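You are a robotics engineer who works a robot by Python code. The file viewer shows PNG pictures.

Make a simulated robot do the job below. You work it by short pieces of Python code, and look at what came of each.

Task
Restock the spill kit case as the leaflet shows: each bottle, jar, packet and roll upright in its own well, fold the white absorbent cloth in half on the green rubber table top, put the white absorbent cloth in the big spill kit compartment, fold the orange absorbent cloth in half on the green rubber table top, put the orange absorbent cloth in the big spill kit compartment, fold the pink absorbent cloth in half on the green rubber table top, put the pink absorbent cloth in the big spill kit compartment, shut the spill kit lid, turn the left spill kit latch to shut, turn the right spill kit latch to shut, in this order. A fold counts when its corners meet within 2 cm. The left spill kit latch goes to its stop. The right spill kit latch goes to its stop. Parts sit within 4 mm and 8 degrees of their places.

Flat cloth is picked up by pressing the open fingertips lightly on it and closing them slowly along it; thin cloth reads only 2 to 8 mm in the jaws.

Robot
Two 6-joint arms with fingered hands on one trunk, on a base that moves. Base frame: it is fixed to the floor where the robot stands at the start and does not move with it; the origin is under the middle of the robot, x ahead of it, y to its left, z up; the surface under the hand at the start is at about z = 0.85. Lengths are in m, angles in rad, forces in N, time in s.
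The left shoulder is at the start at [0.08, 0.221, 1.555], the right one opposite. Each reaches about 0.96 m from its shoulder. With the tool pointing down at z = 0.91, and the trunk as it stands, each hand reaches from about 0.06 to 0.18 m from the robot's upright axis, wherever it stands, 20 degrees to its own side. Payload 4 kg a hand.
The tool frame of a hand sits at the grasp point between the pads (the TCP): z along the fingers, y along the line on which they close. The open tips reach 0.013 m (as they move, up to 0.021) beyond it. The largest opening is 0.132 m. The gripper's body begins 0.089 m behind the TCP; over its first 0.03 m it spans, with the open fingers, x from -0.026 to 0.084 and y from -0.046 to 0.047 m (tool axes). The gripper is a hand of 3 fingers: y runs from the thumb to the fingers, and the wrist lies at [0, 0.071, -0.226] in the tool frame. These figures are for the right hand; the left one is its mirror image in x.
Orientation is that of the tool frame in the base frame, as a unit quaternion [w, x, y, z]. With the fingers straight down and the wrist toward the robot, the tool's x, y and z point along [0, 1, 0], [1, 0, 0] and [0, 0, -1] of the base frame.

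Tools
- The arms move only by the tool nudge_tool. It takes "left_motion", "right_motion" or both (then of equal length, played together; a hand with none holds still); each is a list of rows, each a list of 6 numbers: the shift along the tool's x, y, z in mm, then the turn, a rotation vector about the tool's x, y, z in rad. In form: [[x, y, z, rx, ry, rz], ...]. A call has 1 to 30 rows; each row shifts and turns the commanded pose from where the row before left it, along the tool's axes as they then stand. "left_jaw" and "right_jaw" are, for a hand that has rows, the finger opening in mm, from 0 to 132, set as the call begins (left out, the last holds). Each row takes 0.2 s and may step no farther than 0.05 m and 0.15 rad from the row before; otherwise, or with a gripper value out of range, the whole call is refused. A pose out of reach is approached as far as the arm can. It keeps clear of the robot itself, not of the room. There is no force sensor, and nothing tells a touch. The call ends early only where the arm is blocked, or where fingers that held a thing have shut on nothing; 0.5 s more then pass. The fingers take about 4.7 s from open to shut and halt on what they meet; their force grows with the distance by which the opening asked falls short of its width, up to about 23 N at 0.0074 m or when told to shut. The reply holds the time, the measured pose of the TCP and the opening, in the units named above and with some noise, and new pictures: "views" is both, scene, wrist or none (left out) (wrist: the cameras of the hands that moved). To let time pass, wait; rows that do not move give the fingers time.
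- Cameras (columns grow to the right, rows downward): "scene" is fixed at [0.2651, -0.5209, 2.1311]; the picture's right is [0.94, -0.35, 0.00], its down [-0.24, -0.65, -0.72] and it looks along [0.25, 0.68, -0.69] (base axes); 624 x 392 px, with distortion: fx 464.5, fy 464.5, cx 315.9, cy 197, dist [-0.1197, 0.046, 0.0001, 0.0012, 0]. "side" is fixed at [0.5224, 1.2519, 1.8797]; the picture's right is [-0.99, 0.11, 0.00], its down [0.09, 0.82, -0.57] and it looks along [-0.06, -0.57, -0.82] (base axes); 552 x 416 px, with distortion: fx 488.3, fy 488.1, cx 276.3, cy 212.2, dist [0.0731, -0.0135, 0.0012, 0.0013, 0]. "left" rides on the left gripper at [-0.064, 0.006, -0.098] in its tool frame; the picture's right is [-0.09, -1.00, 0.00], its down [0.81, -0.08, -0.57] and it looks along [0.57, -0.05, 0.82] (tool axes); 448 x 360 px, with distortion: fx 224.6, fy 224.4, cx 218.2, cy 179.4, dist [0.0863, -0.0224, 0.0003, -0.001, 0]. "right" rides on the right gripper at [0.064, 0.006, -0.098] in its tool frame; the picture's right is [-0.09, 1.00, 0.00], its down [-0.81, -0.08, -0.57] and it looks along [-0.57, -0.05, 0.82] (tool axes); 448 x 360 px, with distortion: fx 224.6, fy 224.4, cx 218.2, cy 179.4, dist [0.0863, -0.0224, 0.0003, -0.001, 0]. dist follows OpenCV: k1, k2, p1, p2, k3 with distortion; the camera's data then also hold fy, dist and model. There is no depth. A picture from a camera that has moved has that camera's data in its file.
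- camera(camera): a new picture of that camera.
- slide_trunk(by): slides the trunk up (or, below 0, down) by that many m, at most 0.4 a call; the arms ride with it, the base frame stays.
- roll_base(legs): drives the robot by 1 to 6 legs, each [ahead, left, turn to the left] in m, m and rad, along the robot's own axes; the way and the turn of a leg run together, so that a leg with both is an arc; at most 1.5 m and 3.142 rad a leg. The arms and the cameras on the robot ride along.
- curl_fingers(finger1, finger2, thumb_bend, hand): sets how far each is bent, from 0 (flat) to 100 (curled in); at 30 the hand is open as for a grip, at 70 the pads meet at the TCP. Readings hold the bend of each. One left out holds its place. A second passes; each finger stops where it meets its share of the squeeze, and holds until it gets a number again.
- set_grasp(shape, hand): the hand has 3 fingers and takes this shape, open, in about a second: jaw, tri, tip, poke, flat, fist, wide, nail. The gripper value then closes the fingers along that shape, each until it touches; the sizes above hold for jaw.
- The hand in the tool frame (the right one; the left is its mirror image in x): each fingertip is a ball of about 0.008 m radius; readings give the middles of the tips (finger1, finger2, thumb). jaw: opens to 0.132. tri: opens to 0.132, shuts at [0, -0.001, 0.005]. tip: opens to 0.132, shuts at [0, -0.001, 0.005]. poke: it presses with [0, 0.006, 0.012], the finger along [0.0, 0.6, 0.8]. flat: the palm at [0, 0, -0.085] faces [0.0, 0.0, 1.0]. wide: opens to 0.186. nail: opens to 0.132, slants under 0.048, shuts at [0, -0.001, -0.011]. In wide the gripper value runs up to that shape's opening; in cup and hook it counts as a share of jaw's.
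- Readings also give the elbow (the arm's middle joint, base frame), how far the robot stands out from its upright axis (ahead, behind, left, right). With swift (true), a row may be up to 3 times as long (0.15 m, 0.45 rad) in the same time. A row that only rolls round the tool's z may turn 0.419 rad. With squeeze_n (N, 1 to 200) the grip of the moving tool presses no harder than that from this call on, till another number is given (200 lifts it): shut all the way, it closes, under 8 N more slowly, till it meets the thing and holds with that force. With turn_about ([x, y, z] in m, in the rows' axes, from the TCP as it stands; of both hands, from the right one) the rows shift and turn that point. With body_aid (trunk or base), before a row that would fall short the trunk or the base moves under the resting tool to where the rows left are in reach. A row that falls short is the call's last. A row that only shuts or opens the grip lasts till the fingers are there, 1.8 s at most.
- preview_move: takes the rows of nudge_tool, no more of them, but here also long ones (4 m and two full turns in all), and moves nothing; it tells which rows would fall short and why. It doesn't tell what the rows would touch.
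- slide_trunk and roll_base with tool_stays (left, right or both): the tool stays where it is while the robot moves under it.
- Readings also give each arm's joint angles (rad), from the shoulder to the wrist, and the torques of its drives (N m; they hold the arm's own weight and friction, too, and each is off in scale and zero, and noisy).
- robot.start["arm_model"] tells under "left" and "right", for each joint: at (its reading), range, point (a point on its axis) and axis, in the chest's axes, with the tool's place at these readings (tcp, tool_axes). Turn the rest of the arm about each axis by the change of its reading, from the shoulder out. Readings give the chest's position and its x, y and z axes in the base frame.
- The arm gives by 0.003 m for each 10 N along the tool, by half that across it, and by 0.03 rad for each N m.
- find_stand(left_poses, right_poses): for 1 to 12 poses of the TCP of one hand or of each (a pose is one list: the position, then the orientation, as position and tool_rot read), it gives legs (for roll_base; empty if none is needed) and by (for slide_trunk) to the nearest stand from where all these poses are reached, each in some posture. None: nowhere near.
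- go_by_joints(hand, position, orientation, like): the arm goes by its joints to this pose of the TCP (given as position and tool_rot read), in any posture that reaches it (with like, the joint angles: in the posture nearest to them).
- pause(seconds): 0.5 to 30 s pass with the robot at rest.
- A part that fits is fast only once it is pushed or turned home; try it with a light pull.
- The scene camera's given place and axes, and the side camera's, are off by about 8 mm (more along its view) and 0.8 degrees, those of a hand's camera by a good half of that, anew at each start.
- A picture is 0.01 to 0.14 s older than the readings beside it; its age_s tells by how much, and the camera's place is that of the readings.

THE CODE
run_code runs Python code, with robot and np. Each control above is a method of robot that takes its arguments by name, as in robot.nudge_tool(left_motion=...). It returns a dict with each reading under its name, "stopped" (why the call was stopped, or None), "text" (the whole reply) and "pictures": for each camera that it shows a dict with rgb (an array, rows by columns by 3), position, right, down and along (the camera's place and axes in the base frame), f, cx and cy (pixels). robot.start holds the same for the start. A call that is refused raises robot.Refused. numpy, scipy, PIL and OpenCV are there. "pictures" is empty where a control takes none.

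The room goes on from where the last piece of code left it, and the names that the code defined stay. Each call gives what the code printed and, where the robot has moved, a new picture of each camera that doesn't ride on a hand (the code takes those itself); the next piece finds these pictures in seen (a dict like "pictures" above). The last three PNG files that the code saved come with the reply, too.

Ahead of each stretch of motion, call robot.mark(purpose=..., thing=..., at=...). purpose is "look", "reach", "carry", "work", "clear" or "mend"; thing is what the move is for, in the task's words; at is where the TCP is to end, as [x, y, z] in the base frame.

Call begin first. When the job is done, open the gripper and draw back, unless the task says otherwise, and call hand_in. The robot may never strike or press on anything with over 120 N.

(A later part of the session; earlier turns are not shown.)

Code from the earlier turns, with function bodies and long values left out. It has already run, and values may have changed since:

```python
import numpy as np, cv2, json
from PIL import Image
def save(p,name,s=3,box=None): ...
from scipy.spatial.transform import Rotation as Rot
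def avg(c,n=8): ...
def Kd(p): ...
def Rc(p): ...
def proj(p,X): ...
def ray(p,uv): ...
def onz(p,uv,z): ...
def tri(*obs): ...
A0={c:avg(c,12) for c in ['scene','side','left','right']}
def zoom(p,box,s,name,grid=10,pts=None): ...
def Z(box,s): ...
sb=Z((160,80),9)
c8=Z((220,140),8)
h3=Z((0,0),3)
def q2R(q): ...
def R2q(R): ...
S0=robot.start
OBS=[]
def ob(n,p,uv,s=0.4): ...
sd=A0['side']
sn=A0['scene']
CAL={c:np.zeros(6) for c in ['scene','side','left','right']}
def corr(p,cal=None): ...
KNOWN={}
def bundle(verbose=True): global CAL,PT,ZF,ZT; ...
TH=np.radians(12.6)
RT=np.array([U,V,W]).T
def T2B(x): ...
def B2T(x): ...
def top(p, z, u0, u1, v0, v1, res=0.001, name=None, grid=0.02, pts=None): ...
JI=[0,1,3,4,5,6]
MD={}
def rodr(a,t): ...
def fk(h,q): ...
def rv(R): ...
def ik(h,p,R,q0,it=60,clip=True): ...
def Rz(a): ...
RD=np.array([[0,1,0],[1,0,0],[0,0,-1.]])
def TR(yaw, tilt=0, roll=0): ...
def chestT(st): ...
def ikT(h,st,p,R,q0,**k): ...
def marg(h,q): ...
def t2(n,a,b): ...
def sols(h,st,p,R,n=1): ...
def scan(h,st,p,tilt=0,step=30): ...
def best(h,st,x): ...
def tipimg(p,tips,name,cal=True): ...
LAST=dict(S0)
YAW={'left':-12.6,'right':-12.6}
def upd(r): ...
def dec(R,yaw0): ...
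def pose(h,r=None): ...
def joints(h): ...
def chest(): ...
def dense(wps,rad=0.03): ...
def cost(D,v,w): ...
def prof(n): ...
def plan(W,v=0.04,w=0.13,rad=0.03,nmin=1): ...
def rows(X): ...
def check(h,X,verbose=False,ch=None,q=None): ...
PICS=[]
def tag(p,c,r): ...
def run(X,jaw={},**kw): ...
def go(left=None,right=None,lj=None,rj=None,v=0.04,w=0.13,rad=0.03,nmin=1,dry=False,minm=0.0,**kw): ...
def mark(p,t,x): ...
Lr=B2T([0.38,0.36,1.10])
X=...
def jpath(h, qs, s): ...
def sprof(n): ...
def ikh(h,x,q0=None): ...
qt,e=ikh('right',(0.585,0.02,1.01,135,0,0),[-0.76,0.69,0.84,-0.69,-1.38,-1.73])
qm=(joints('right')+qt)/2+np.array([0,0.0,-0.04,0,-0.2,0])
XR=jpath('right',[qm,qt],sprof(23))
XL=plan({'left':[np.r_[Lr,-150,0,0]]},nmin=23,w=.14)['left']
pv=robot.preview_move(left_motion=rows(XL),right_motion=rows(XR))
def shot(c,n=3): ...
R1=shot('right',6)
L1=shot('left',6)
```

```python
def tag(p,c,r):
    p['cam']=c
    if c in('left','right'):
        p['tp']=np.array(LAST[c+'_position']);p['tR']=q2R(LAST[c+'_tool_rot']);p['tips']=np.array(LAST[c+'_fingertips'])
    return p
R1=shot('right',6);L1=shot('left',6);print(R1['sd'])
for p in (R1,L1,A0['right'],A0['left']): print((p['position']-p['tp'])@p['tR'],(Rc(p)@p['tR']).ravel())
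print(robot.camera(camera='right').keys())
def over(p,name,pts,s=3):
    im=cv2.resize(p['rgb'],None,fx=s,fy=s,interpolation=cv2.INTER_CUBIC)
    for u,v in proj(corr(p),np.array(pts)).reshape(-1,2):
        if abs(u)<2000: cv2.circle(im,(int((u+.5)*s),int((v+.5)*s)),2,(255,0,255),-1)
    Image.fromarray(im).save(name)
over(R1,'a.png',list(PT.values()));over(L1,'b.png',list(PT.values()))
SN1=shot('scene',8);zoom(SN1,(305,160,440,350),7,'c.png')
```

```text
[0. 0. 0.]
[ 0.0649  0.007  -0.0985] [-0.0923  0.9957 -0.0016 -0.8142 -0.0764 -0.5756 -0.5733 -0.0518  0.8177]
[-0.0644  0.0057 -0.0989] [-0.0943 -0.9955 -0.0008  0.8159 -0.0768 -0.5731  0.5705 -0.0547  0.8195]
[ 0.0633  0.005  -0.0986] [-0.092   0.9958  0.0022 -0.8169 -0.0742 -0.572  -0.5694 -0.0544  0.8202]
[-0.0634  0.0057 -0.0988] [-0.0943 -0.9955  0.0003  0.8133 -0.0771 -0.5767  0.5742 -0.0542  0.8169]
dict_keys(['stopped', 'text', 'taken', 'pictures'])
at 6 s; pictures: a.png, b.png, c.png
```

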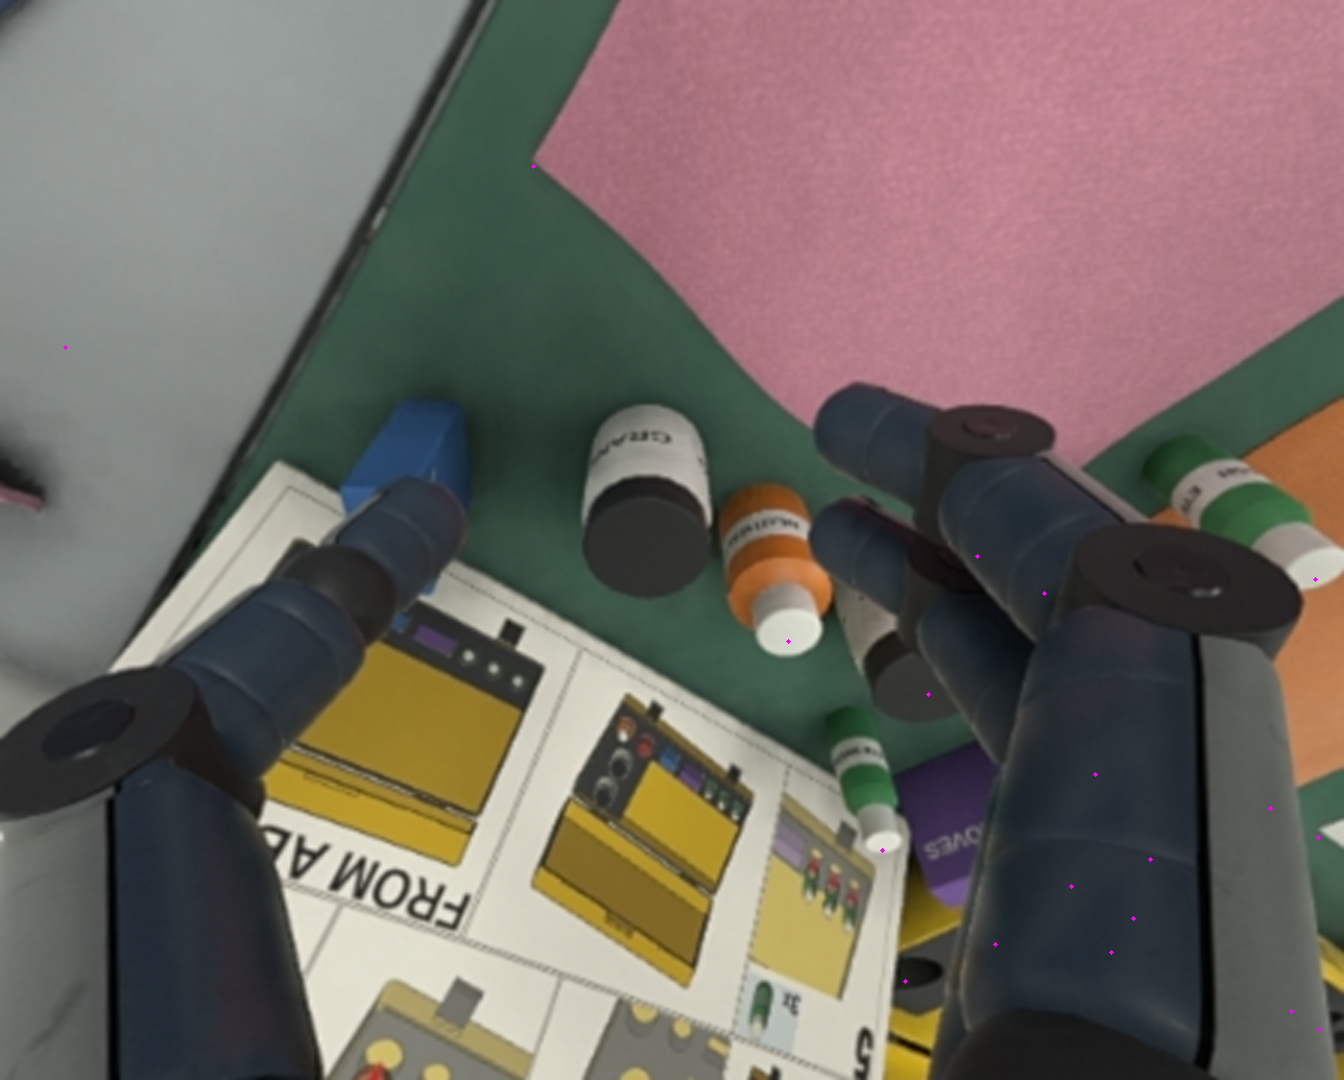

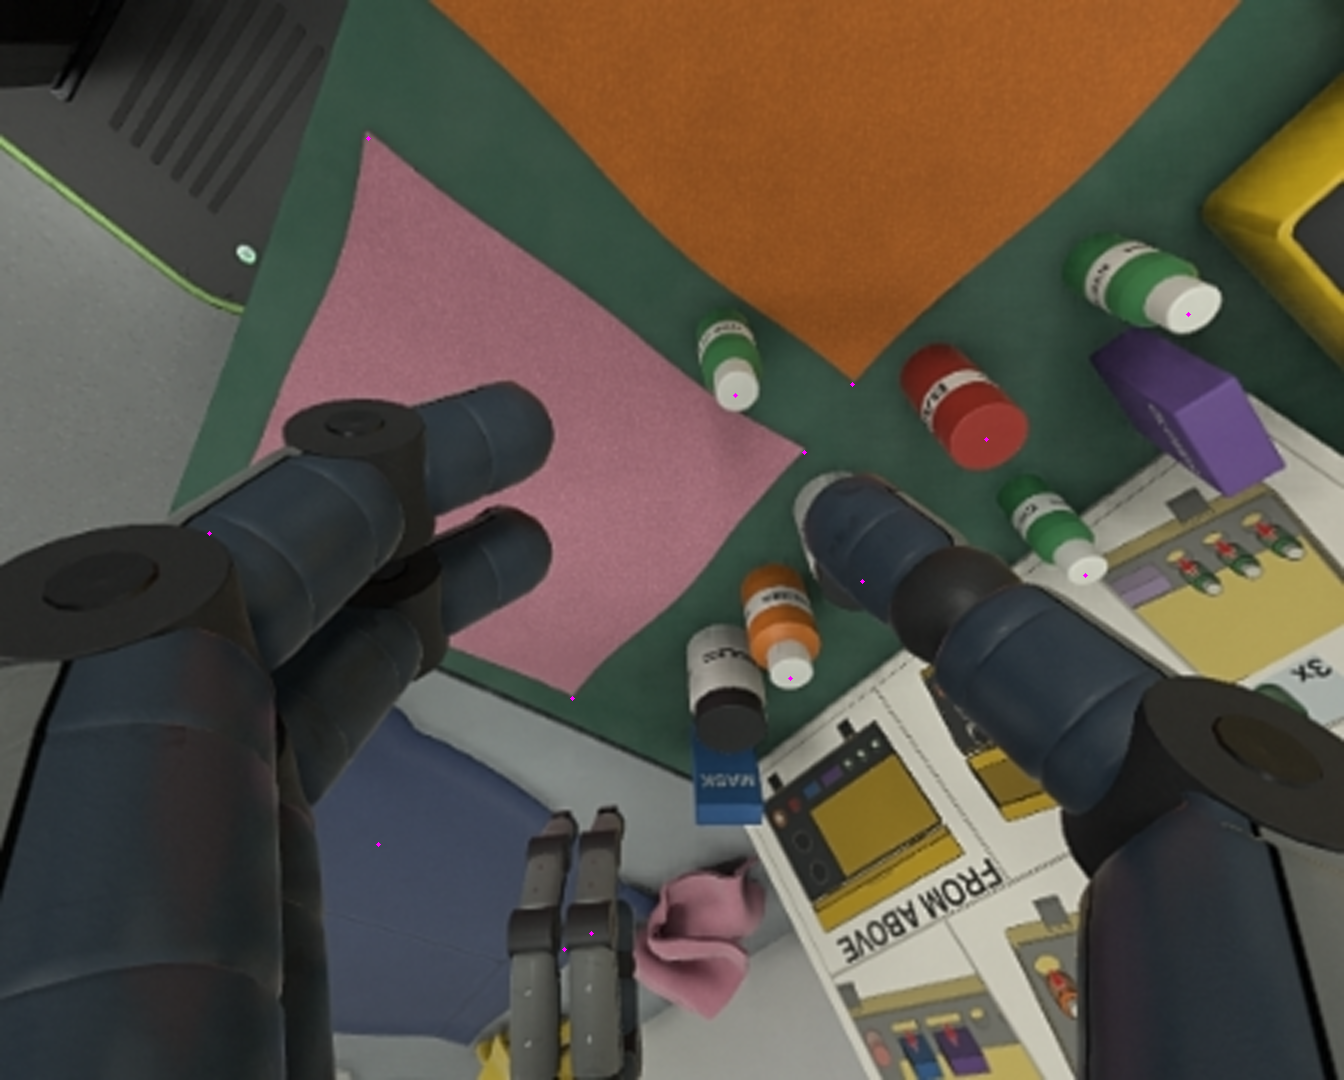

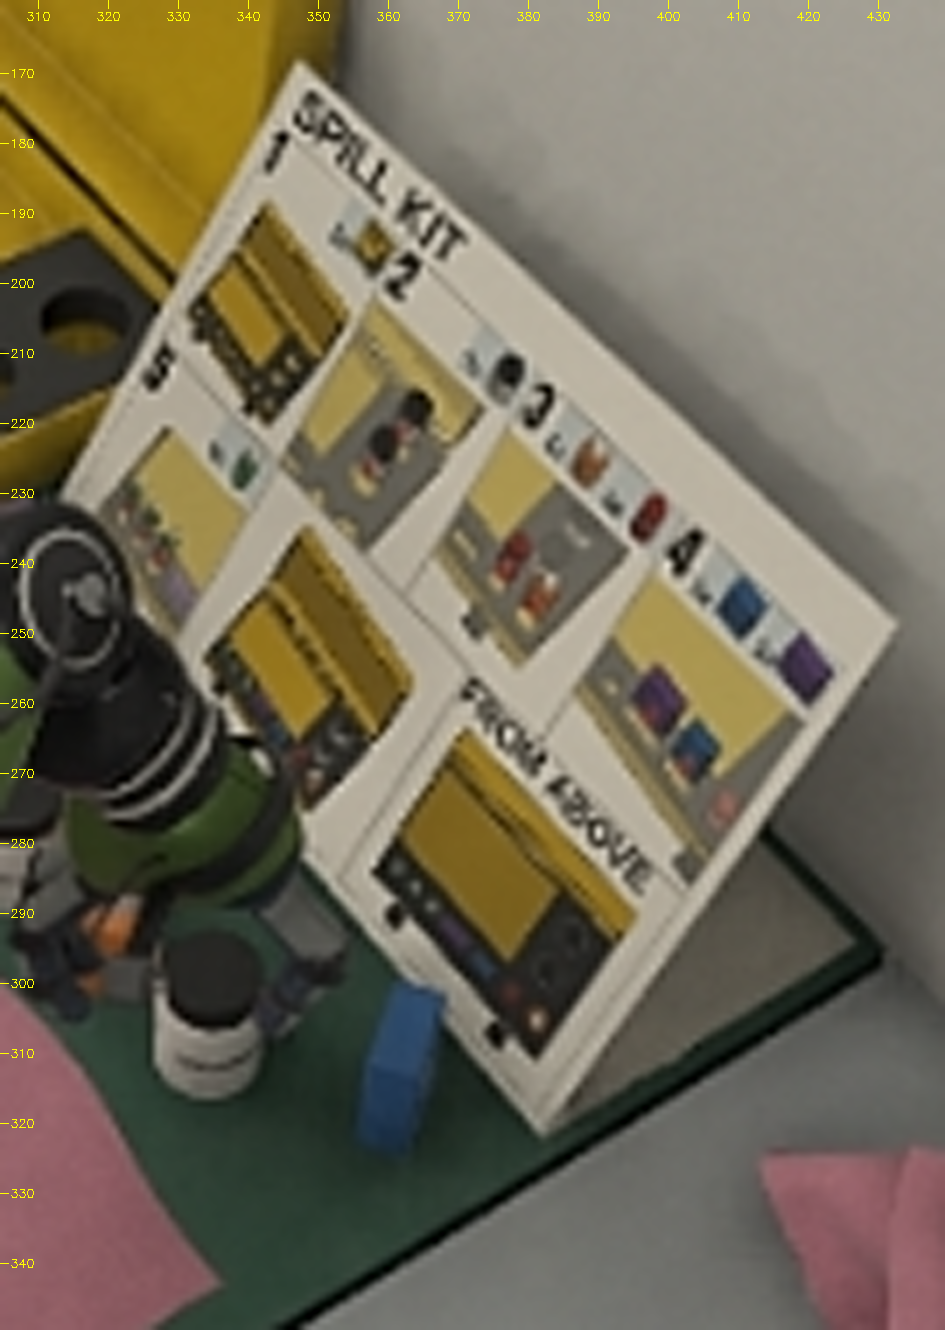

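```python
z7=Z((305,160),7)
for n,xy in [('T_pFR',(533,160)),('org',(788,630)),('gB',(881,840)),('gA',(1316,567)),('jar2',(647,546))]: ob(n,R1,h3(*xy),.6)
for n,xy in [('T_pNL',(366,130)),('T_pFL',(807,450)),('T_pFR',(573,696)),('T_oFR',(853,381)),('gA',(735,388)),('gB',(1086,567)),('gC',(1193,306)),('red',(987,434)),('org',(790,671)),('jar2',(730,724)),('pu1',(1178,407)),('pu2',(1241,386)),('pu3',(1284,467)),('pu0',(1228,496)),('bl1',(697,824)),('bl0',(762,824))]: ob(n,L1,h3(*xy),.6)
ob('jar2',sd,sb(419,282));ob('jar2',SN1,z7(212,970))
for i,(a,b) in enumerate([(sb(376,964),c8(735,765)),(sb(586,940),c8(603,800)),(sb(595,1003),c8(587,767)),(sb(384,1029),c8(716,730))]): ob('pu%d'%i,sd,a,.6);ob('pu%d'%i,sn,b,.6)
for i,(a,b) in enumerate([(sb(124,205),z7(445,993)),(sb(218,123),z7(416,1080)),(sb(270,150),z7(366,1067)),(sb(176,233),z7(397,980))]): ob('bl%d'%i,sd,a,.6);ob('bl%d'%i,SN1,b,.6)
bundle()
def toolplane(p,uv,x):
    q=corr(p);o=(q['position']-p['tp'])@p['tR'];d=ray(q,uv)@p['tR'];return o+d*(x-o[0])/d[0]
print('R64',[toolplane(R1,h3(*a),x) for a,x in[((990,428),.021),((1180,570),.022),((340,585),.009),((88,728),.011)]])
print('L42',[toolplane(L1,h3(*a),x) for a,x in[((355,423),-.021),((100,580),-.022),((955,595),-.009),((1265,750),-.011)]])
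```

```text
cost 25.665342792079898 ZT 0.8511785907892089 ZF 0.8855615843418955
scene [-0.0018  0.0008 -0.0119  0.0041 -0.0082  0.006 ]
side [-0.0019 -0.0018 -0.001  -0.0055  0.005  -0.0011]
left [-0.0031 -0.0023  0.0077  0.0023  0.0051 -0.0029]
right [ 0.0042 -0.0009 -0.0032  0.004   0.0005  0.0009]
F_c [0.5826 0.6745 0.8855] [('side', [-0.1, -0.2]), ('scene', [-0.3, -0.4])]
F_g1 [0.5089 0.828  0.8856] [('side', [0.0, 0.1]), ('scene', [0.1, 0.2])]
F_g2 [0.4993 0.8715 0.8856] [('side', [0.1, 0.1]), ('scene', [0.1, 0.2])]
F_g3 [0.4889 0.9157 0.8856] [('side', [0.0, 0.1]), ('scene', [0.0, 0.2])]
F_j1 [0.6395 0.6233 0.8855] [('side', [0.0, -0.1]), ('scene', [0.0, -0.2])]
F_j2 [0.712  0.6389 0.8856] [('side', [0.0, -0.1]), ('scene', [0.0, -0.1])]
F_org [0.5753 0.5797 0.8856] [('side', [0.0, -0.0])]
F_red [0.5574 0.6367 0.8856] [('side', [-0.0, 0.1]), ('scene', [0.0, 0.2])]
K_left0 [0.3279 0.7302 1.0163] [('left', [-1.4, -1.0])]
K_left1 [0.3273 0.7544 1.016 ] [('left', [0.6, -0.3])]
K_left2 [0.179  0.7417 1.0176] [('left', [1.0, 0.4])]
K_right0 [0.6382 0.0682 0.9811] [('right', [-0.4, -3.1])]
K_right1 [0.6385 0.0438 0.9823] [('right', [1.0, -0.7])]
K_right2 [0.4898 0.0554 0.9827] [('right', [0.8, 0.6])]
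T_oFL [0.4582 0.6288 0.8511] [('side', [-0.2, -0.1]), ('scene', [-0.4, -0.2])]
T_oFR [0.5027 0.382  0.8511] [('side', [-0.2, -0.2]), ('scene', [-0.0, -0.0]), ('left', [0.0, -0.3])]
T_oNL [0.2096 0.5882 0.8512] [('scene', [0.0, -0.0])]
T_oNR [0.2533 0.3404 0.8512] [('side', [0.1, -0.0]), ('scene', [0.2, -0.0])]
T_pFL [0.52   0.341  0.8512] [('scene', [0.3, -0.1]), ('left', [-0.2, -0.3])]
T_pFR [0.573  0.0972 0.8511] [('side', [-0.6, -0.2]), ('scene', [-0.1, -0.1]), ('right', [-0.1, -0.1]), ('right', [-0.1, -0.1]), ('left', [0.1, -0.4])]
T_pNL [0.271  0.2876 0.8513] [('side', [0.2, 0.1]), ('scene', [-0.2, 0.2]), ('left', [0.3, 0.1])]
T_pNR [0.3266 0.0446 0.8512] [('side', [-0.1, -0.0]), ('scene', [-0.1, 0.0])]
T_wFL [0.3873 0.9231 0.8513] [('side', [-0.3, -0.0]), ('scene', [0.3, 0.1]), ('left', [0.7, 0.1])]
T_wFR [0.4418 0.6782 0.8511] [('side', [0.1, -0.1]), ('scene', [0.1, -0.2])]
T_wNL [0.1401 0.8696 0.8512] [('side', [0.2, -0.1]), ('left', [-0.2, -0.1])]
T_wNR [0.1952 0.6265 0.8512] [('side', [-0.0, 0.0]), ('scene', [-0.0, 0.0])]
bl0 [0.7024 0.1611 0.9187] [('left', [-0.0, -0.1]), ('side', [-0.1, -0.2]), ('scene', [0.0, -0.1])]
bl1 [0.6729 0.1263 0.9182] [('left', [-0.4, -0.1]), ('side', [-0.1, 0.1]), ('scene', [0.1, -0.4])]
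bl2 [0.6555 0.1393 0.9168] [('side', [0.2, 0.0]), ('scene', [0.3, -0.1])]
bl3 [0.6858 0.1751 0.9175] [('side', [0.1, 0.0]), ('scene', [0.1, -0.0])]
gA [0.4361 0.347  0.9229] [('side', [0.3, -0.0]), ('scene', [-0.1, 0.2]), ('right', [-0.2, 0.5]), ('left', [-0.2, -0.0])]
gB [0.6266 0.4151 0.9224] [('side', [0.2, 0.4]), ('scene', [0.2, 0.1]), ('right', [0.2, 0.0]), ('left', [-0.0, 0.5])]
gC [0.5277 0.4937 0.923 ] [('side', [0.1, 0.1]), ('scene', [-0.1, -0.1]), ('left', [-0.0, 0.2])]
jar1 [0.5623 0.332  0.9186] [('side', [-0.0, -0.0]), ('scene', [-0.0, 0.0])]
jar2 [0.6101 0.2072 0.9176] [('right', [0.0, 0.1]), ('left', [0.1, 0.8]), ('side', [0.2, 0.3]), ('scene', [0.0, 0.3])]
org [0.589  0.2659 0.9247] [('side', [-0.0, 0.2]), ('scene', [-0.1, 0.4]), ('right', [0.0, 0.1]), ('left', [0.1, 0.3])]
pu0 [0.6308 0.4778 0.9186] [('left', [-0.1, 0.1]), ('side', [0.0, 0.2]), ('scene', [-0.2, -0.3])]
pu1 [0.5709 0.477  0.9188] [('left', [0.0, 0.3]), ('side', [0.7, 0.4]), ('scene', [0.1, -0.1])]
pu2 [0.5724 0.4969 0.923 ] [('left', [-0.2, -0.8]), ('side', [-0.7, -1.4]), ('scene', [0.6, -0.9])]
pu3 [0.63   0.4998 0.9187] [('left', [-0.1, -0.1]), ('side', [-0.3, -0.1]), ('scene', [-0.2, -0.2])]
red [0.5267 0.4143 0.9225] [('side', [-0.1, -0.1]), ('scene', [-0.1, 0.2]), ('left', [0.1, -0.0])]
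R64 [array([ 0.021 ,  0.0532, -0.015 ]), array([ 0.022 ,  0.0571, -0.0483]), array([ 0.009 , -0.0396, -0.0238]), array([ 0.011 , -0.0565, -0.049 ])]
L42 [array([-0.021 ,  0.0428, -0.0128]), array([-0.022 ,  0.0505, -0.0463]), array([-0.009 , -0.0345, -0.0236]), array([-0.011 , -0.0549, -0.0468])]
at 6 s; pictures: none, as the robot has not moved
```

```python
def base():
    x,y,h=LAST['robot x, y, heading']; return np.r_[B2T([x,y,0])[:2],np.degrees(h-TH)]
mark('reach','jar',pose('right'))
r=upd(robot.roll_base(legs=[[-0.05,0.34,0.222],[0.133,0.137,0]],tool_stays='right'))
YAW['left']=-137
print(r['text']);print(base(),pose('left'),pose('right'))
```

```text
clock: 17.5
left_position: [0.3026, 0.9261, 1.1017]
left_tool_rot: [-0.001, 0.955, -0.297, 0.001]
left_opening: 0.0426
left_shape: jaw
left_bend: [57.0, 57.0, 57.0]
left_fingertips: [[-0.0115, 0.0295, 0.0055], [0.0128, 0.0296, 0.0054], [0.0006, -0.0296, 0.0039]]
left_joint angles: [0.349, -0.237, 0.0, 2.358, -0.251, -1.463, -2.8]
left_joint torques: [-0.82, 6.24, -0.43, 7.72, -0.48, 0.71, 0.08]
left_elbow: [-0.002, 0.7, 1.181]
right_position: [0.5651, 0.1485, 1.0093]
right_tool_rot: [0.005, -0.483, 0.875, 0.003]
right_opening: 0.0637
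right_shape: jaw
right_bend: [51.0, 51.0, 50.0]
right_fingertips: [[0.0124, 0.0393, 0.0046], [-0.0124, 0.0403, 0.0049], [0.0004, -0.041, 0.0039]]
right_joint angles: [0.518, 0.01, 0.0, 1.833, -0.175, -1.166, -2.862]
right_joint torques: [0.66, 9.03, 0.38, 7.82, -0.23, 0.49, 0.07]
right_elbow: [0.178, 0.2839, 1.18]
trunk travel left (down, up): [-0.807, 0.033]
robot x, y, heading: [0.0114, 0.4959, 0.216]
stands out: [0.52, 0.29, 0.42, 0.53]
chest position: [0.0132, 0.4944, 1.5545]
chest axes: [[0.9758, 0.2187, -0.0011], [-0.2187, 0.9758, 0.0004], [0.0012, -0.0001, 1.0]]
[ 0.1193  0.4815 -0.2241] [   0.4973    0.8378    1.1017 -137.1507    0.1434    0.0754] [  0.5839   0.0217   1.0093 135.1975  -0.0241  -0.6681]
at 18 s; pictures: scene, side
```

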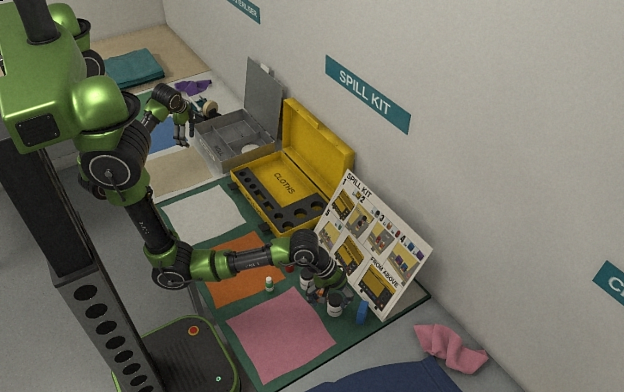

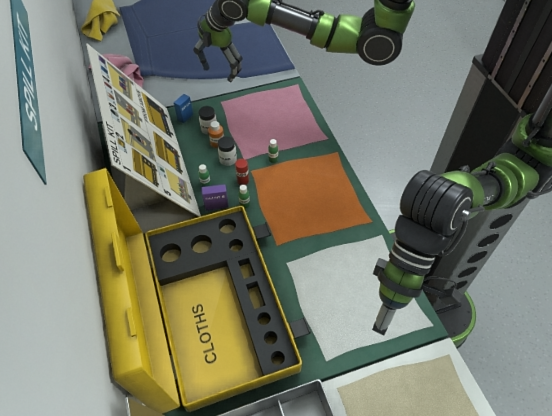

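```python
mark('reach','jar',pose('right'))
r=upd(robot.slide_trunk(by=-0.12,tool_stays='right'))
print(base(),pose('left'),pose('right'),LAST['chest position'],joints('right'))
R2=shot('right',4);L2=shot('left',4)
for p in (R2,L2): print((p['position']-p['tp'])@p['tR'],(Rc(p)@p['tR']).ravel())
over(R2,'a.png',[PT[n] for n in PT if n[0]!='K']);over(L2,'b.png',[PT[n] for n in PT if n[0]!='K'])
for n in ['jar1','jar2','org','red','gA','gB','gC','F_j1','F_j2','F_org','F_red']: print(n,B2T(PT[n]))
```

```text
[ 0.1193  0.4814 -0.2241] [   0.4976    0.8373    0.9823 -137.1507    0.1434    0.0754] [  0.5839   0.0214   1.0097 135.1975  -0.0241  -0.6681] [0.0134, 0.4946, 1.4345] [ 0.52   0.119  2.077 -0.161 -1.513 -2.922]
[ 0.0646  0.0067 -0.0988] [-0.0918  0.9958 -0.002  -0.8148 -0.0763 -0.5748 -0.5725 -0.0511  0.8183]
[-0.0644  0.0055 -0.0986] [-0.0945 -0.9955 -0.0011  0.815  -0.0767 -0.5744  0.5717 -0.0552  0.8186]
jar1 [0.6212 0.2014 0.9186]
jar2 [0.6406 0.0691 0.9176]
org [0.6328 0.131  0.9247]
red [0.6044 0.2894 0.9225]
gA [0.5013 0.2435 0.9229]
gB [0.7021 0.2684 0.9224]
gC [0.6227 0.3666 0.923 ]
F_j1 [0.7601 0.4688 0.8855]
F_j2 [0.8342 0.4682 0.8856]
F_org [0.6879 0.4402 0.8856]
F_red [0.6828 0.4998 0.8856]
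at 20 s; pictures: scene, side, a.png, b.png
```

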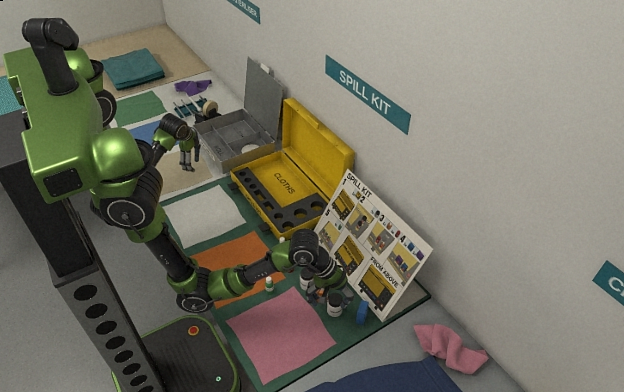

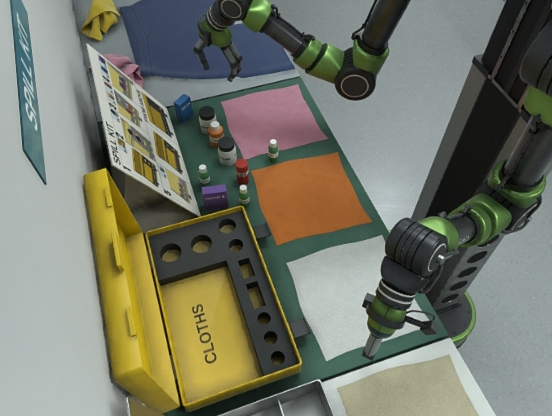

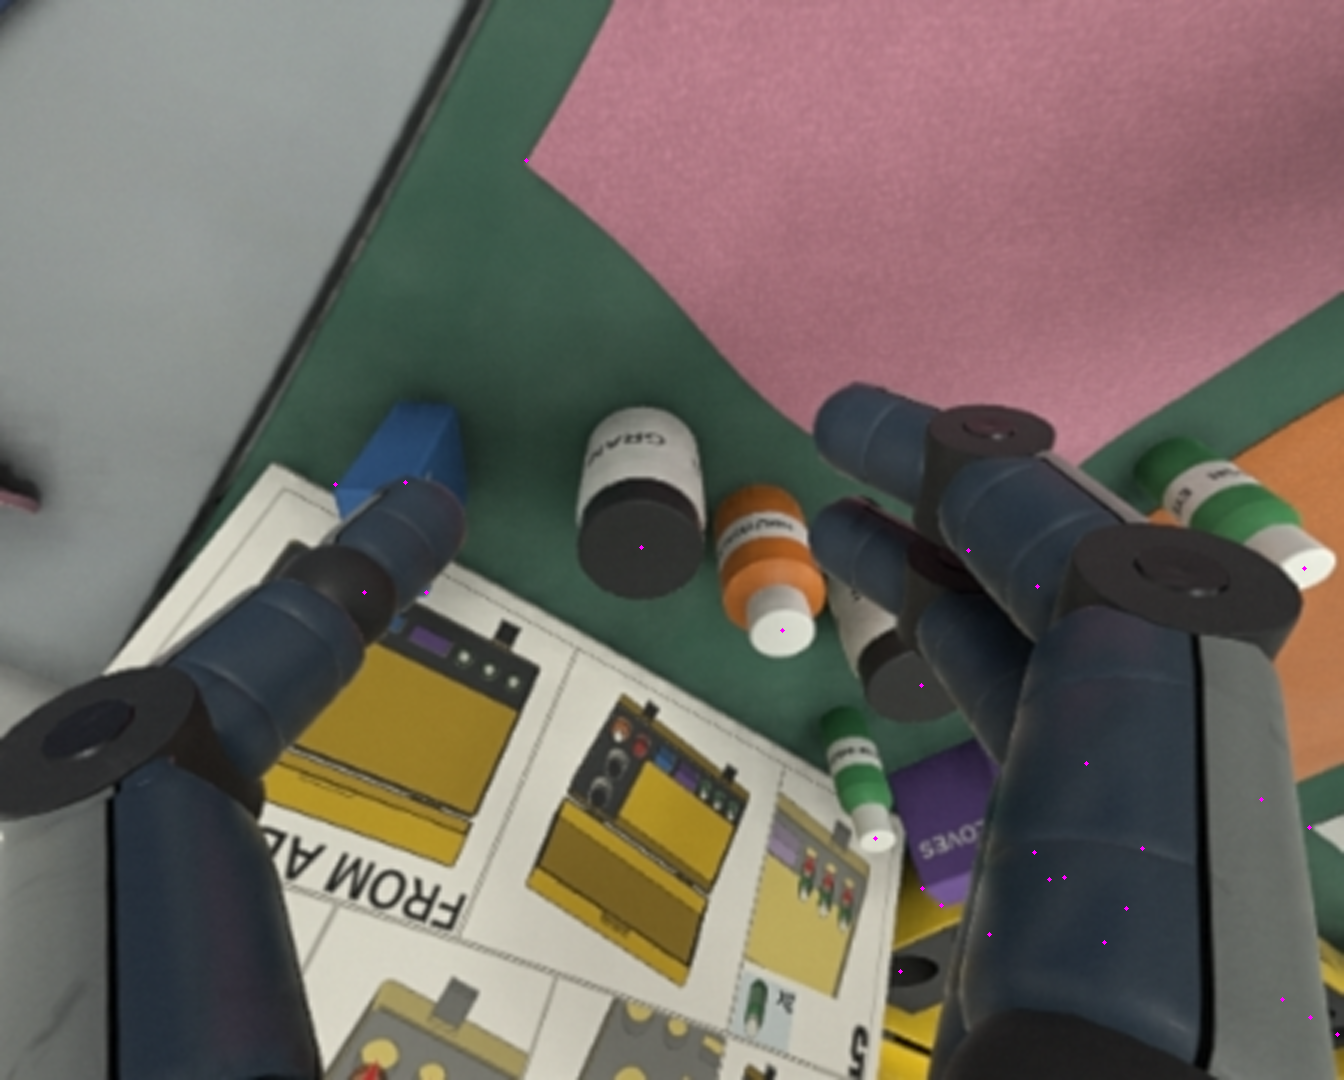

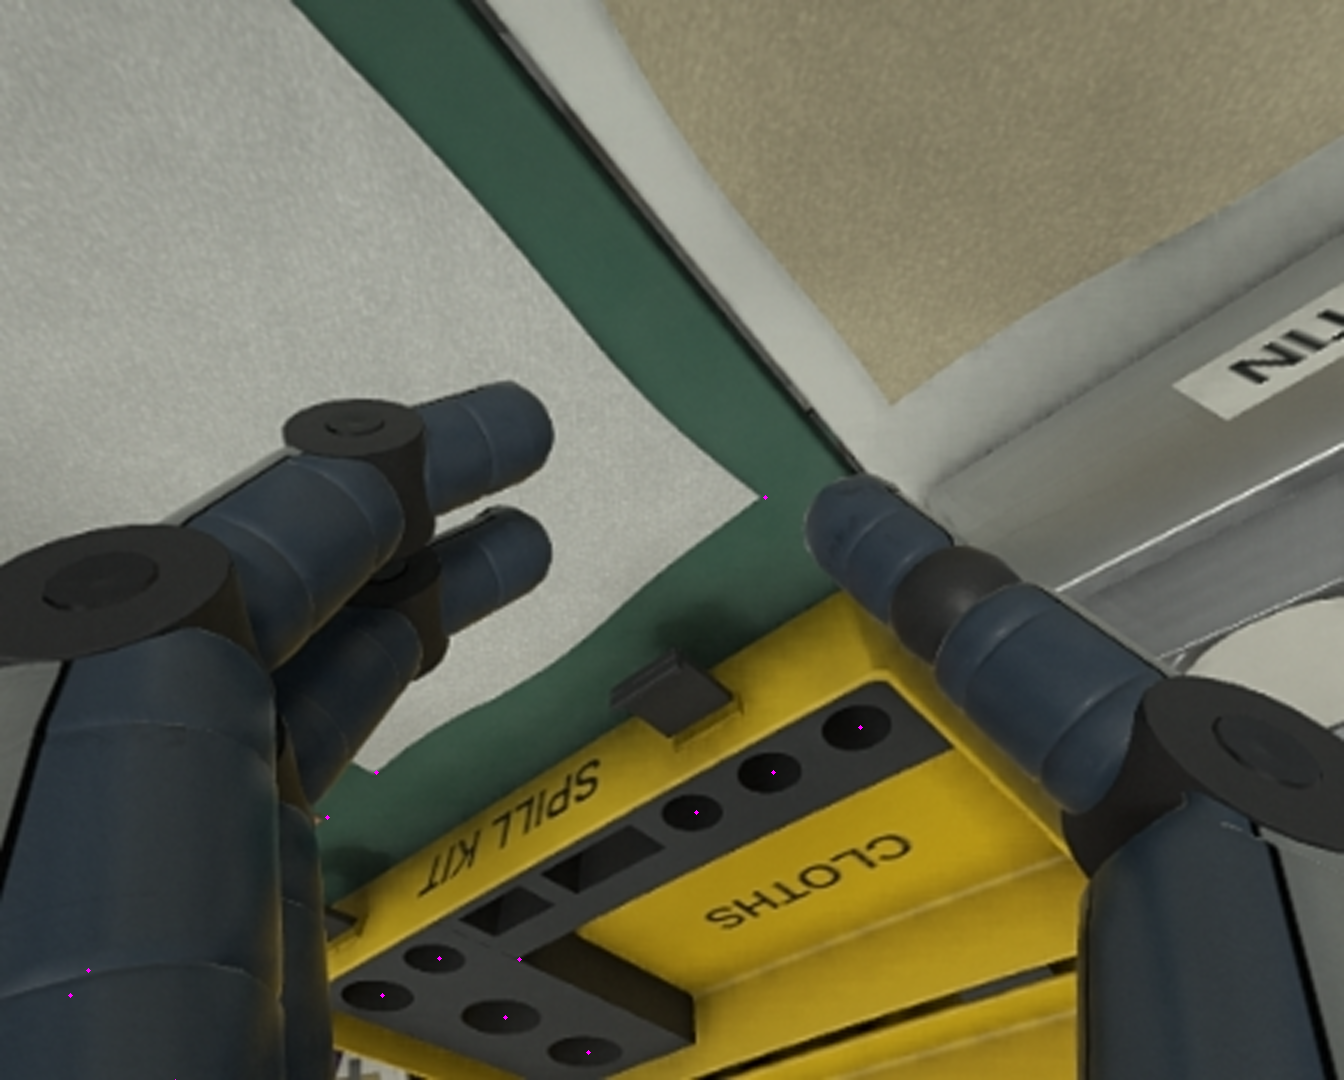

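```python
for n,xy in [('T_wFL',(761,497)),('T_wFR',(372,772)),('F_g3',(857,727)),('F_g2',(770,772)),('F_g1',(692,812)),('F_red',(434,958)),('F_org',(377,996)),('F_j1',(501,1017)),('F_j2',(584,1052)),('F_c',(517,958))]: ob(n,L2,h3(*xy),.5)
for n,xy in [('T_pFR',(526,160)),('org',(781,631)),('gB',(874,839)),('gA',(1306,569)),('jar2',(641,548))]: ob(n,R2,h3(*xy),.6)
OBS[:]=[o for o in OBS if not(o[0]=='pu2' and o[1]['cam']=='scene')]
bundle(False);print(ZT,ZF,CAL)
MP={'right':np.array([0.0642,0.006,-0.0987]),'left':np.array([-0.0642,0.006,-0.0987])}
M=np.diag([-1,1,1.]);F=np.diag([-1,1,1.])
Ms=[Rc(p)@p['tR'] for p in(R1,R2,A0['right'])]+[F@Rc(p)@p['tR']@M for p in(L1,L2,A0['left'])]
u_,s_,vt_=np.linalg.svd(np.mean(Ms,0));MR={'right':u_@vt_};MR['left']=F@MR['right']@M;print(MR)
def toolfrom(p):
    h=p['cam'];R=Rc(p).T@MR[h];return p['position']-R@MP[h],R
def tag(p,c,r):
    p['cam']=c
    if c in('left','right'):
        p['tp'],p['tR']=toolfrom(p);p['tips']=np.array(LAST[c+'_fingertips'])
    return p
def sync(h):
    p=tag(robot.camera(camera=h)['pictures'][h],h,None)
    LAST[h+'_position']=p['tp'].tolist();LAST[h+'_tool_rot']=R2q(p['tR']);return pose(h)
def circ(c,r,z,n=40):
    t=np.linspace(0,2*np.pi,n,endpoint=False);return T2B(np.c_[c[0]+r*np.cos(t),c[1]+r*np.sin(t),np.full(n,z)])
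def ozoom(p,X,name,s=8,m=12,gam=0.7):
    uv=proj(corr(p),np.vstack(X));H,Wd=p['rgb'].shape[:2]
    ok=uv[uv[:,0]>-1000]
    b=(max(0,int(ok[:,0].min())-m),max(0,int(ok[:,1].min())-m),min(Wd,int(ok[:,0].max())+m),min(H,int(ok[:,1].max())+m))
    s=min(s,max(2,1300//max(b[2]-b[0],b[3]-b[1])))
    q=dict(p);q['rgb']=(255*(p['rgb']/255.)**gam).astype(np.uint8)
    zoom(q,b,s,name,pts=uv);print(name,'box',b,'s',s);return Z(b,s)
IT={n:B2T(PT[n]) for n in PT}
for n in sorted(IT):
    if n[0]!='K':print(n,IT[n])
ozoom(R2,[circ(IT['jar2'],.021,IT['jar2'][2]),circ(IT['jar2'],.021,.903),circ(IT['jar2'],.023,.9),circ(IT['jar2'],.023,ZT),circ(IT['org'],.0105,IT['org'][2]),circ(IT['org'],.019,.902),circ(IT['org'],.019,ZT)],'a.png')
ozoom(L1,[circ(IT['red'],.015,IT['red'][2]),circ(IT['red'],.015,ZT),circ(IT['gC'],.009,IT['gC'][2]),circ(IT['gC'],.0125,.9),circ(IT['gC'],.0125,ZT)],'b.png')
print(sync('right'),sync('left'))
```

```text
0.8517252557315083 0.8856782619936912 {'scene': array([-0.0006,  0.0005, -0.0098,  0.0043, -0.0068,  0.0075]), 'side': array([-0.0002, -0.0014,  0.0012, -0.0063,  0.0059,  0.0007]), 'left': array([-0.0035, -0.0023,  0.008 ,  0.0023,  0.0028, -0.0006]), 'right': array([ 0.0041, -0.0009, -0.0033,  0.0048, -0.0009,  0.0022])}
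{'right': array([[-0.0932,  0.9956,  0.    ],
       [-0.815 , -0.0763, -0.5744],
       [-0.5719, -0.0536,  0.8186]]), 'left': array([[-0.0932, -0.9956, -0.    ],
       [ 0.815 , -0.0763, -0.5744],
       [ 0.5719, -0.0536,  0.8186]])}
F_c [0.7146 0.5315 0.8856]
F_g1 [0.6758 0.6965 0.8857]
F_g2 [0.6759 0.7413 0.8857]
F_g3 [0.6754 0.7865 0.8857]
F_j1 [0.7587 0.4686 0.8857]
F_j2 [0.8328 0.4683 0.8857]
F_org [0.6867 0.4394 0.8857]
F_red [0.6815 0.4994 0.8857]
T_oFL [0.5834 0.5135 0.8516]
T_oFR [0.5737 0.2634 0.8517]
T_oNL [0.3323 0.5273 0.8517]
T_oNR [0.3215 0.2765 0.8517]
T_pFL [0.5816 0.2197 0.8518]
T_pFR [ 0.5804 -0.0301  0.8517]
T_pNL [0.3275 0.2212 0.8518]
T_pNR [ 0.329  -0.0277  0.8517]
T_wFL [0.5779 0.8157 0.8519]
T_wFR [0.5779 0.565  0.8516]
T_wNL [0.326  0.8171 0.8518]
T_wNR [0.3267 0.5679 0.8517]
bl0 [0.7208 0.0051 0.919 ]
bl1 [ 0.6845 -0.0224  0.9185]
bl2 [ 0.6702 -0.0063  0.9172]
bl3 [0.7074 0.0221 0.9178]
gA [0.5009 0.2436 0.9233]
gB [0.7019 0.2688 0.9226]
gC [0.6221 0.3669 0.9234]
jar1 [0.6209 0.2017 0.9188]
jar2 [0.6408 0.0695 0.9176]
org [0.6329 0.1314 0.9247]
pu0 [0.7192 0.3293 0.9189]
pu1 [0.6606 0.3414 0.9191]
pu2 [0.6685 0.3605 0.9218]
pu3 [0.7231 0.3509 0.9191]
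red [0.604  0.2897 0.9228]
a.png box (181, 123, 285, 228) s 8
b.png box (288, 64, 418, 166) s 8
[  0.583    0.0219   1.0098 135.2779  -0.1395  -0.7027] [   0.498     0.8379    0.9822 -137.0731    0.205     0.0648]
at 20 s; pictures: a.png, b.png
```

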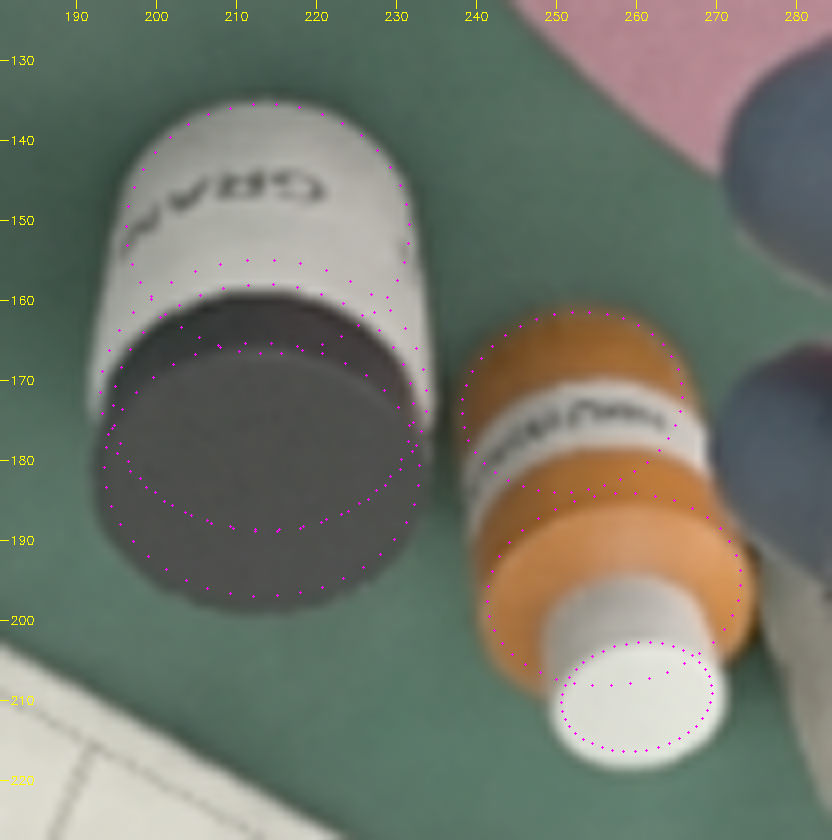

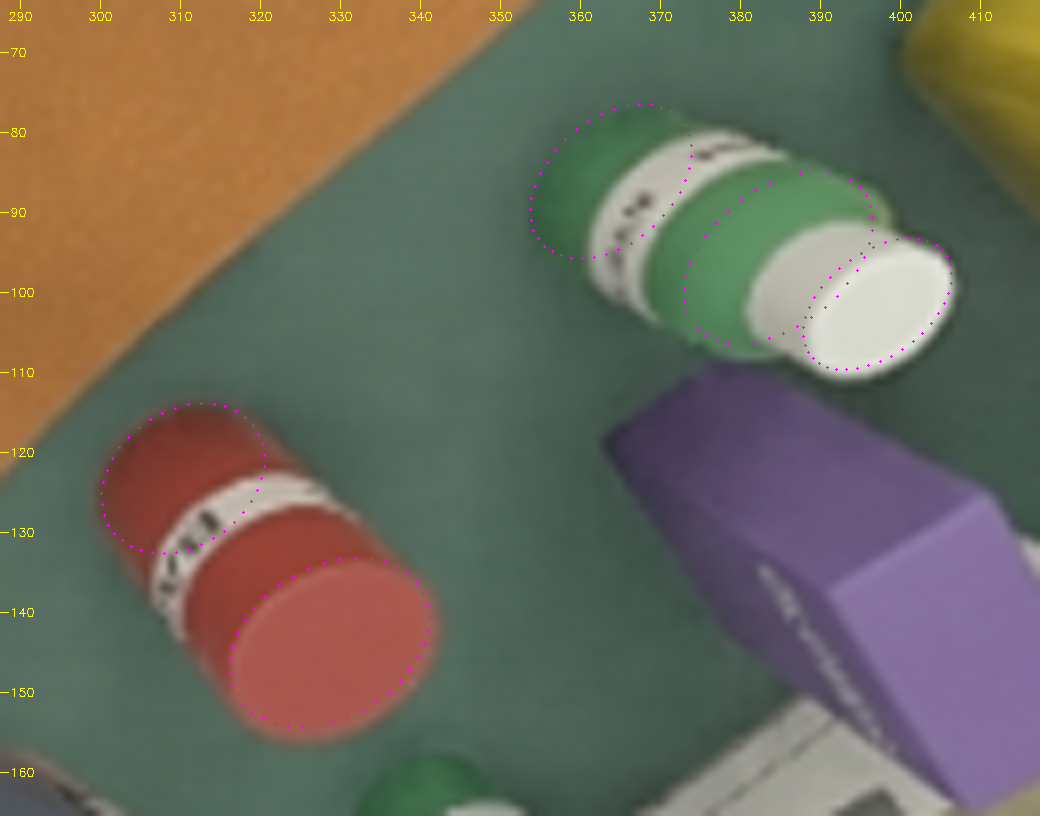

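```python
def gp(c,z,yaw,off=(0,0),tilt=0,roll=0):
    R=TR(yaw,tilt,roll);p=np.array([c[0],c[1],z]);d=R@np.array([off[0],off[1],0]);p[:2]-=d[:2]
    return np.r_[p,yaw,tilt,roll]
def up(x,dz): return np.array(x,float)+[0,0,dz,0,0,0]
def atz(x,z): y=np.array(x,float);y[2]=z;return y
def grip(h,j,n=1,**kw):
    r=upd(robot.nudge_tool(**{h+'_motion':[[0]*6]*n,h+'_jaw':j},**kw));print(h,'open',r[h+'_opening'],r[h+'_fingertips'],r['stopped'],r['clock']);return r
g=gp(IT['jar2'],0.899,146,(0,.0012)); w=gp(IT['F_j2'],0.903,140,(0,.0012))
X=plan({'right':[atz(g,.965),g,atz(g,.99),(0.69,0.42,.99,142,0,0),atz(w,.975),w]})
print(check('right',X['right']))
X=go(right=[atz(g,.965),g],dry=True,v=.025);print(robot.preview_move(right_motion=rows(X['right']))['text'].split('\n')[0])
```

```text
((0.072, 3, 5), 0.0001, 0.24, array([-0.4149,  0.8269,  0.6172, -0.6741, -1.1845, -1.8503]))
check right 8 ((0.072, 4, 5), 0.0001, 0.07, array([ 0.3666,  0.0972,  1.7593, -0.16  , -1.1756, -2.906 ]))
every row is in reach
at 20 s; pictures: scene, side
```

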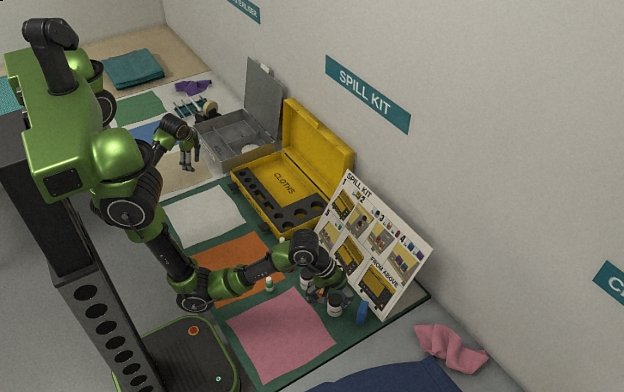

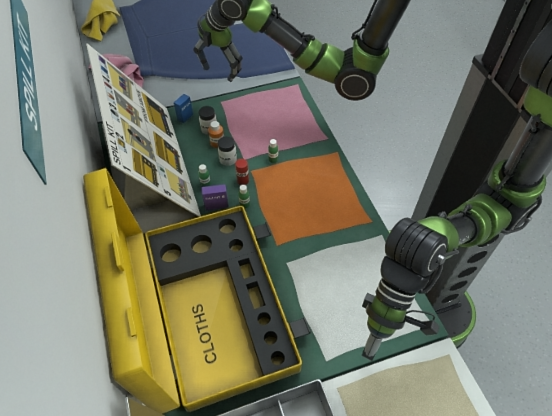

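```python
mark('reach','jar',g)
sync('right')
go(right=[atz(g,.975),atz(g,.94)],rj=57,v=.03,rad=.02)
print(sync('right'),g)
p=shot('right',3)
ozoom(p,[circ(IT['jar2'],.022,IT['jar2'][2]),circ(IT['org'],.0115,IT['org'][2]),circ(IT['jar2'],.024,ZT)],'a.png',m=50)
```

```text
right n 5 at [  0.6433   0.0697   0.939  145.6387   0.2203   0.2877] err mm [ 1.5  0.9 -1. ] open 0.057 t 22.4
[  0.6423   0.0702   0.939  145.7894   0.0945   0.126 ] [  0.6418   0.0689   0.899  146.       0.       0.    ]
a.png box (126, 33, 345, 272) s 5
at 22 s; pictures: scene, side, a.png
```

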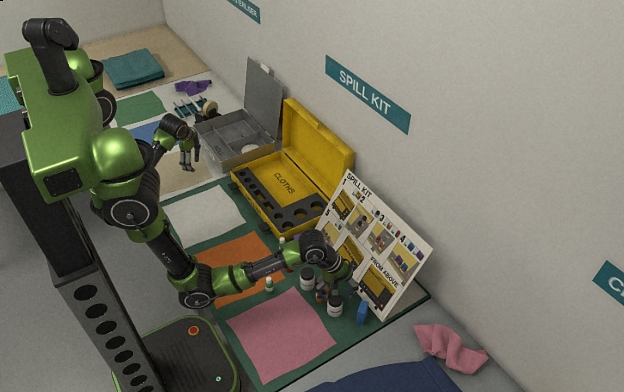

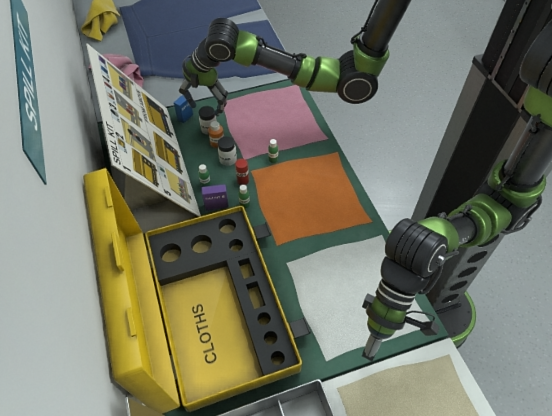

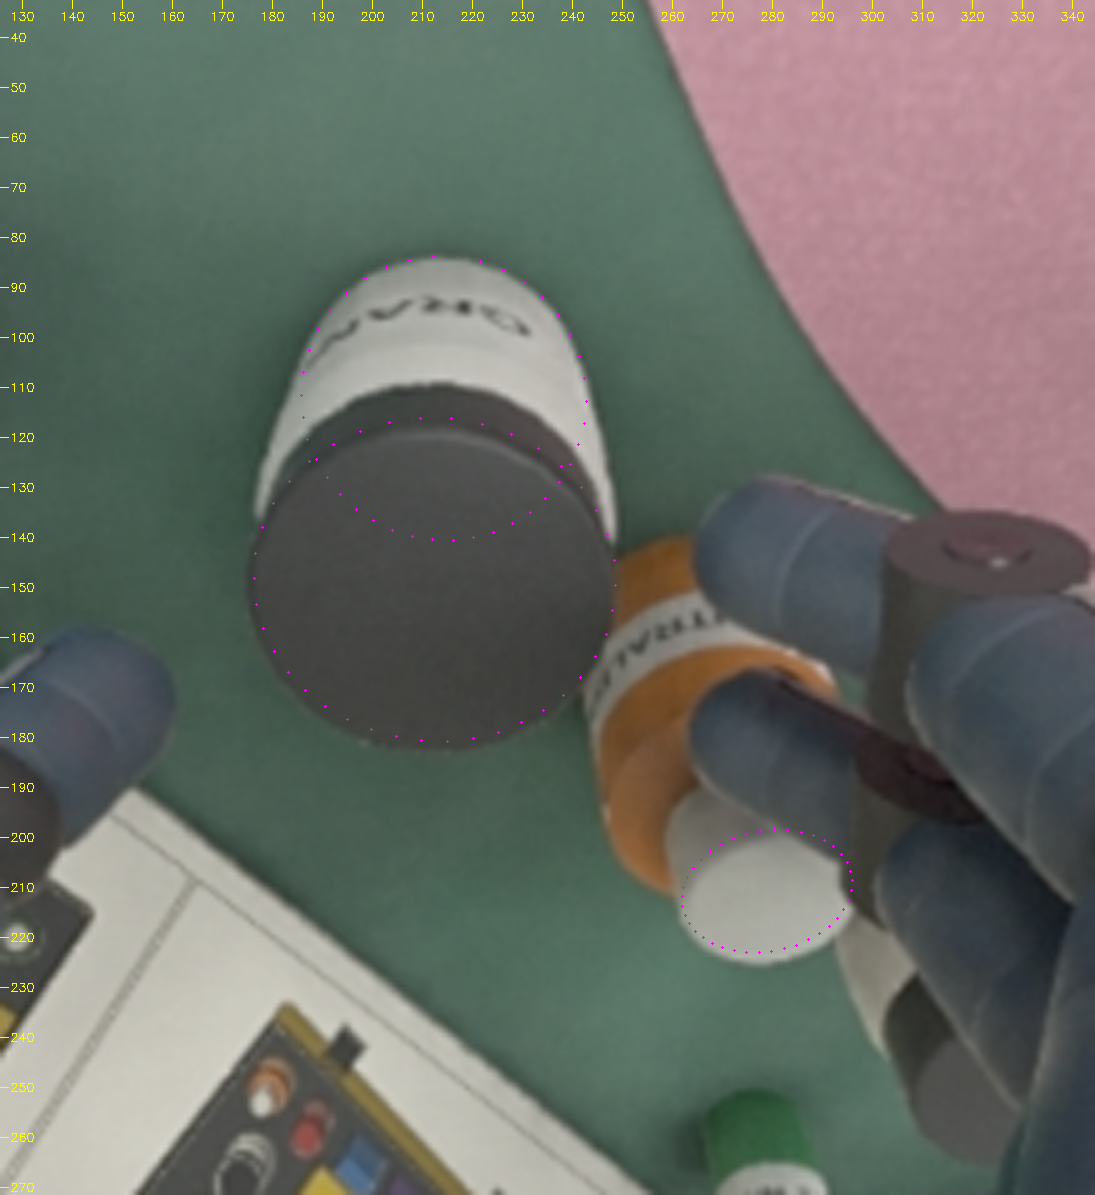

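```python
ob('jar2',p,Z((126,33),5)(432,590),.6);ob('org',p,Z((126,33),5)(765,900),.8)
go(right=[g],v=.02)
grip('right',36,squeeze_n=12)
print(sync('right'))
p=shot('right',3)
def tcirc(p,c,r,z,n=40):
    t=np.linspace(0,2*np.pi,n,endpoint=False);return np.c_[c[0]+r*np.cos(t),c[1]+r*np.sin(t),np.full(n,z)]@p['tR'].T+p['tp']
ozoom(p,[circ(IT['jar2'],.022,.9195),circ(IT['jar2'],.024,ZT)],'a.png',m=50)
```

```text
right n 2 at [  0.6429   0.0685   0.8993 146.0512  -0.03    -0.1592] err mm [ 1.1 -0.4  0.3] open 0.057 t 23.4
right open 0.0397 [[0.0117, 0.0281, 0.0048], [-0.0114, 0.0276, 0.0052], [0.0004, -0.0274, 0.0034]] None 24.9
[  0.6418   0.069    0.8993 146.1714  -0.0999  -0.3145]
a.png box (113, 50, 309, 279) s 5
at 25 s; pictures: scene, side, a.png
```

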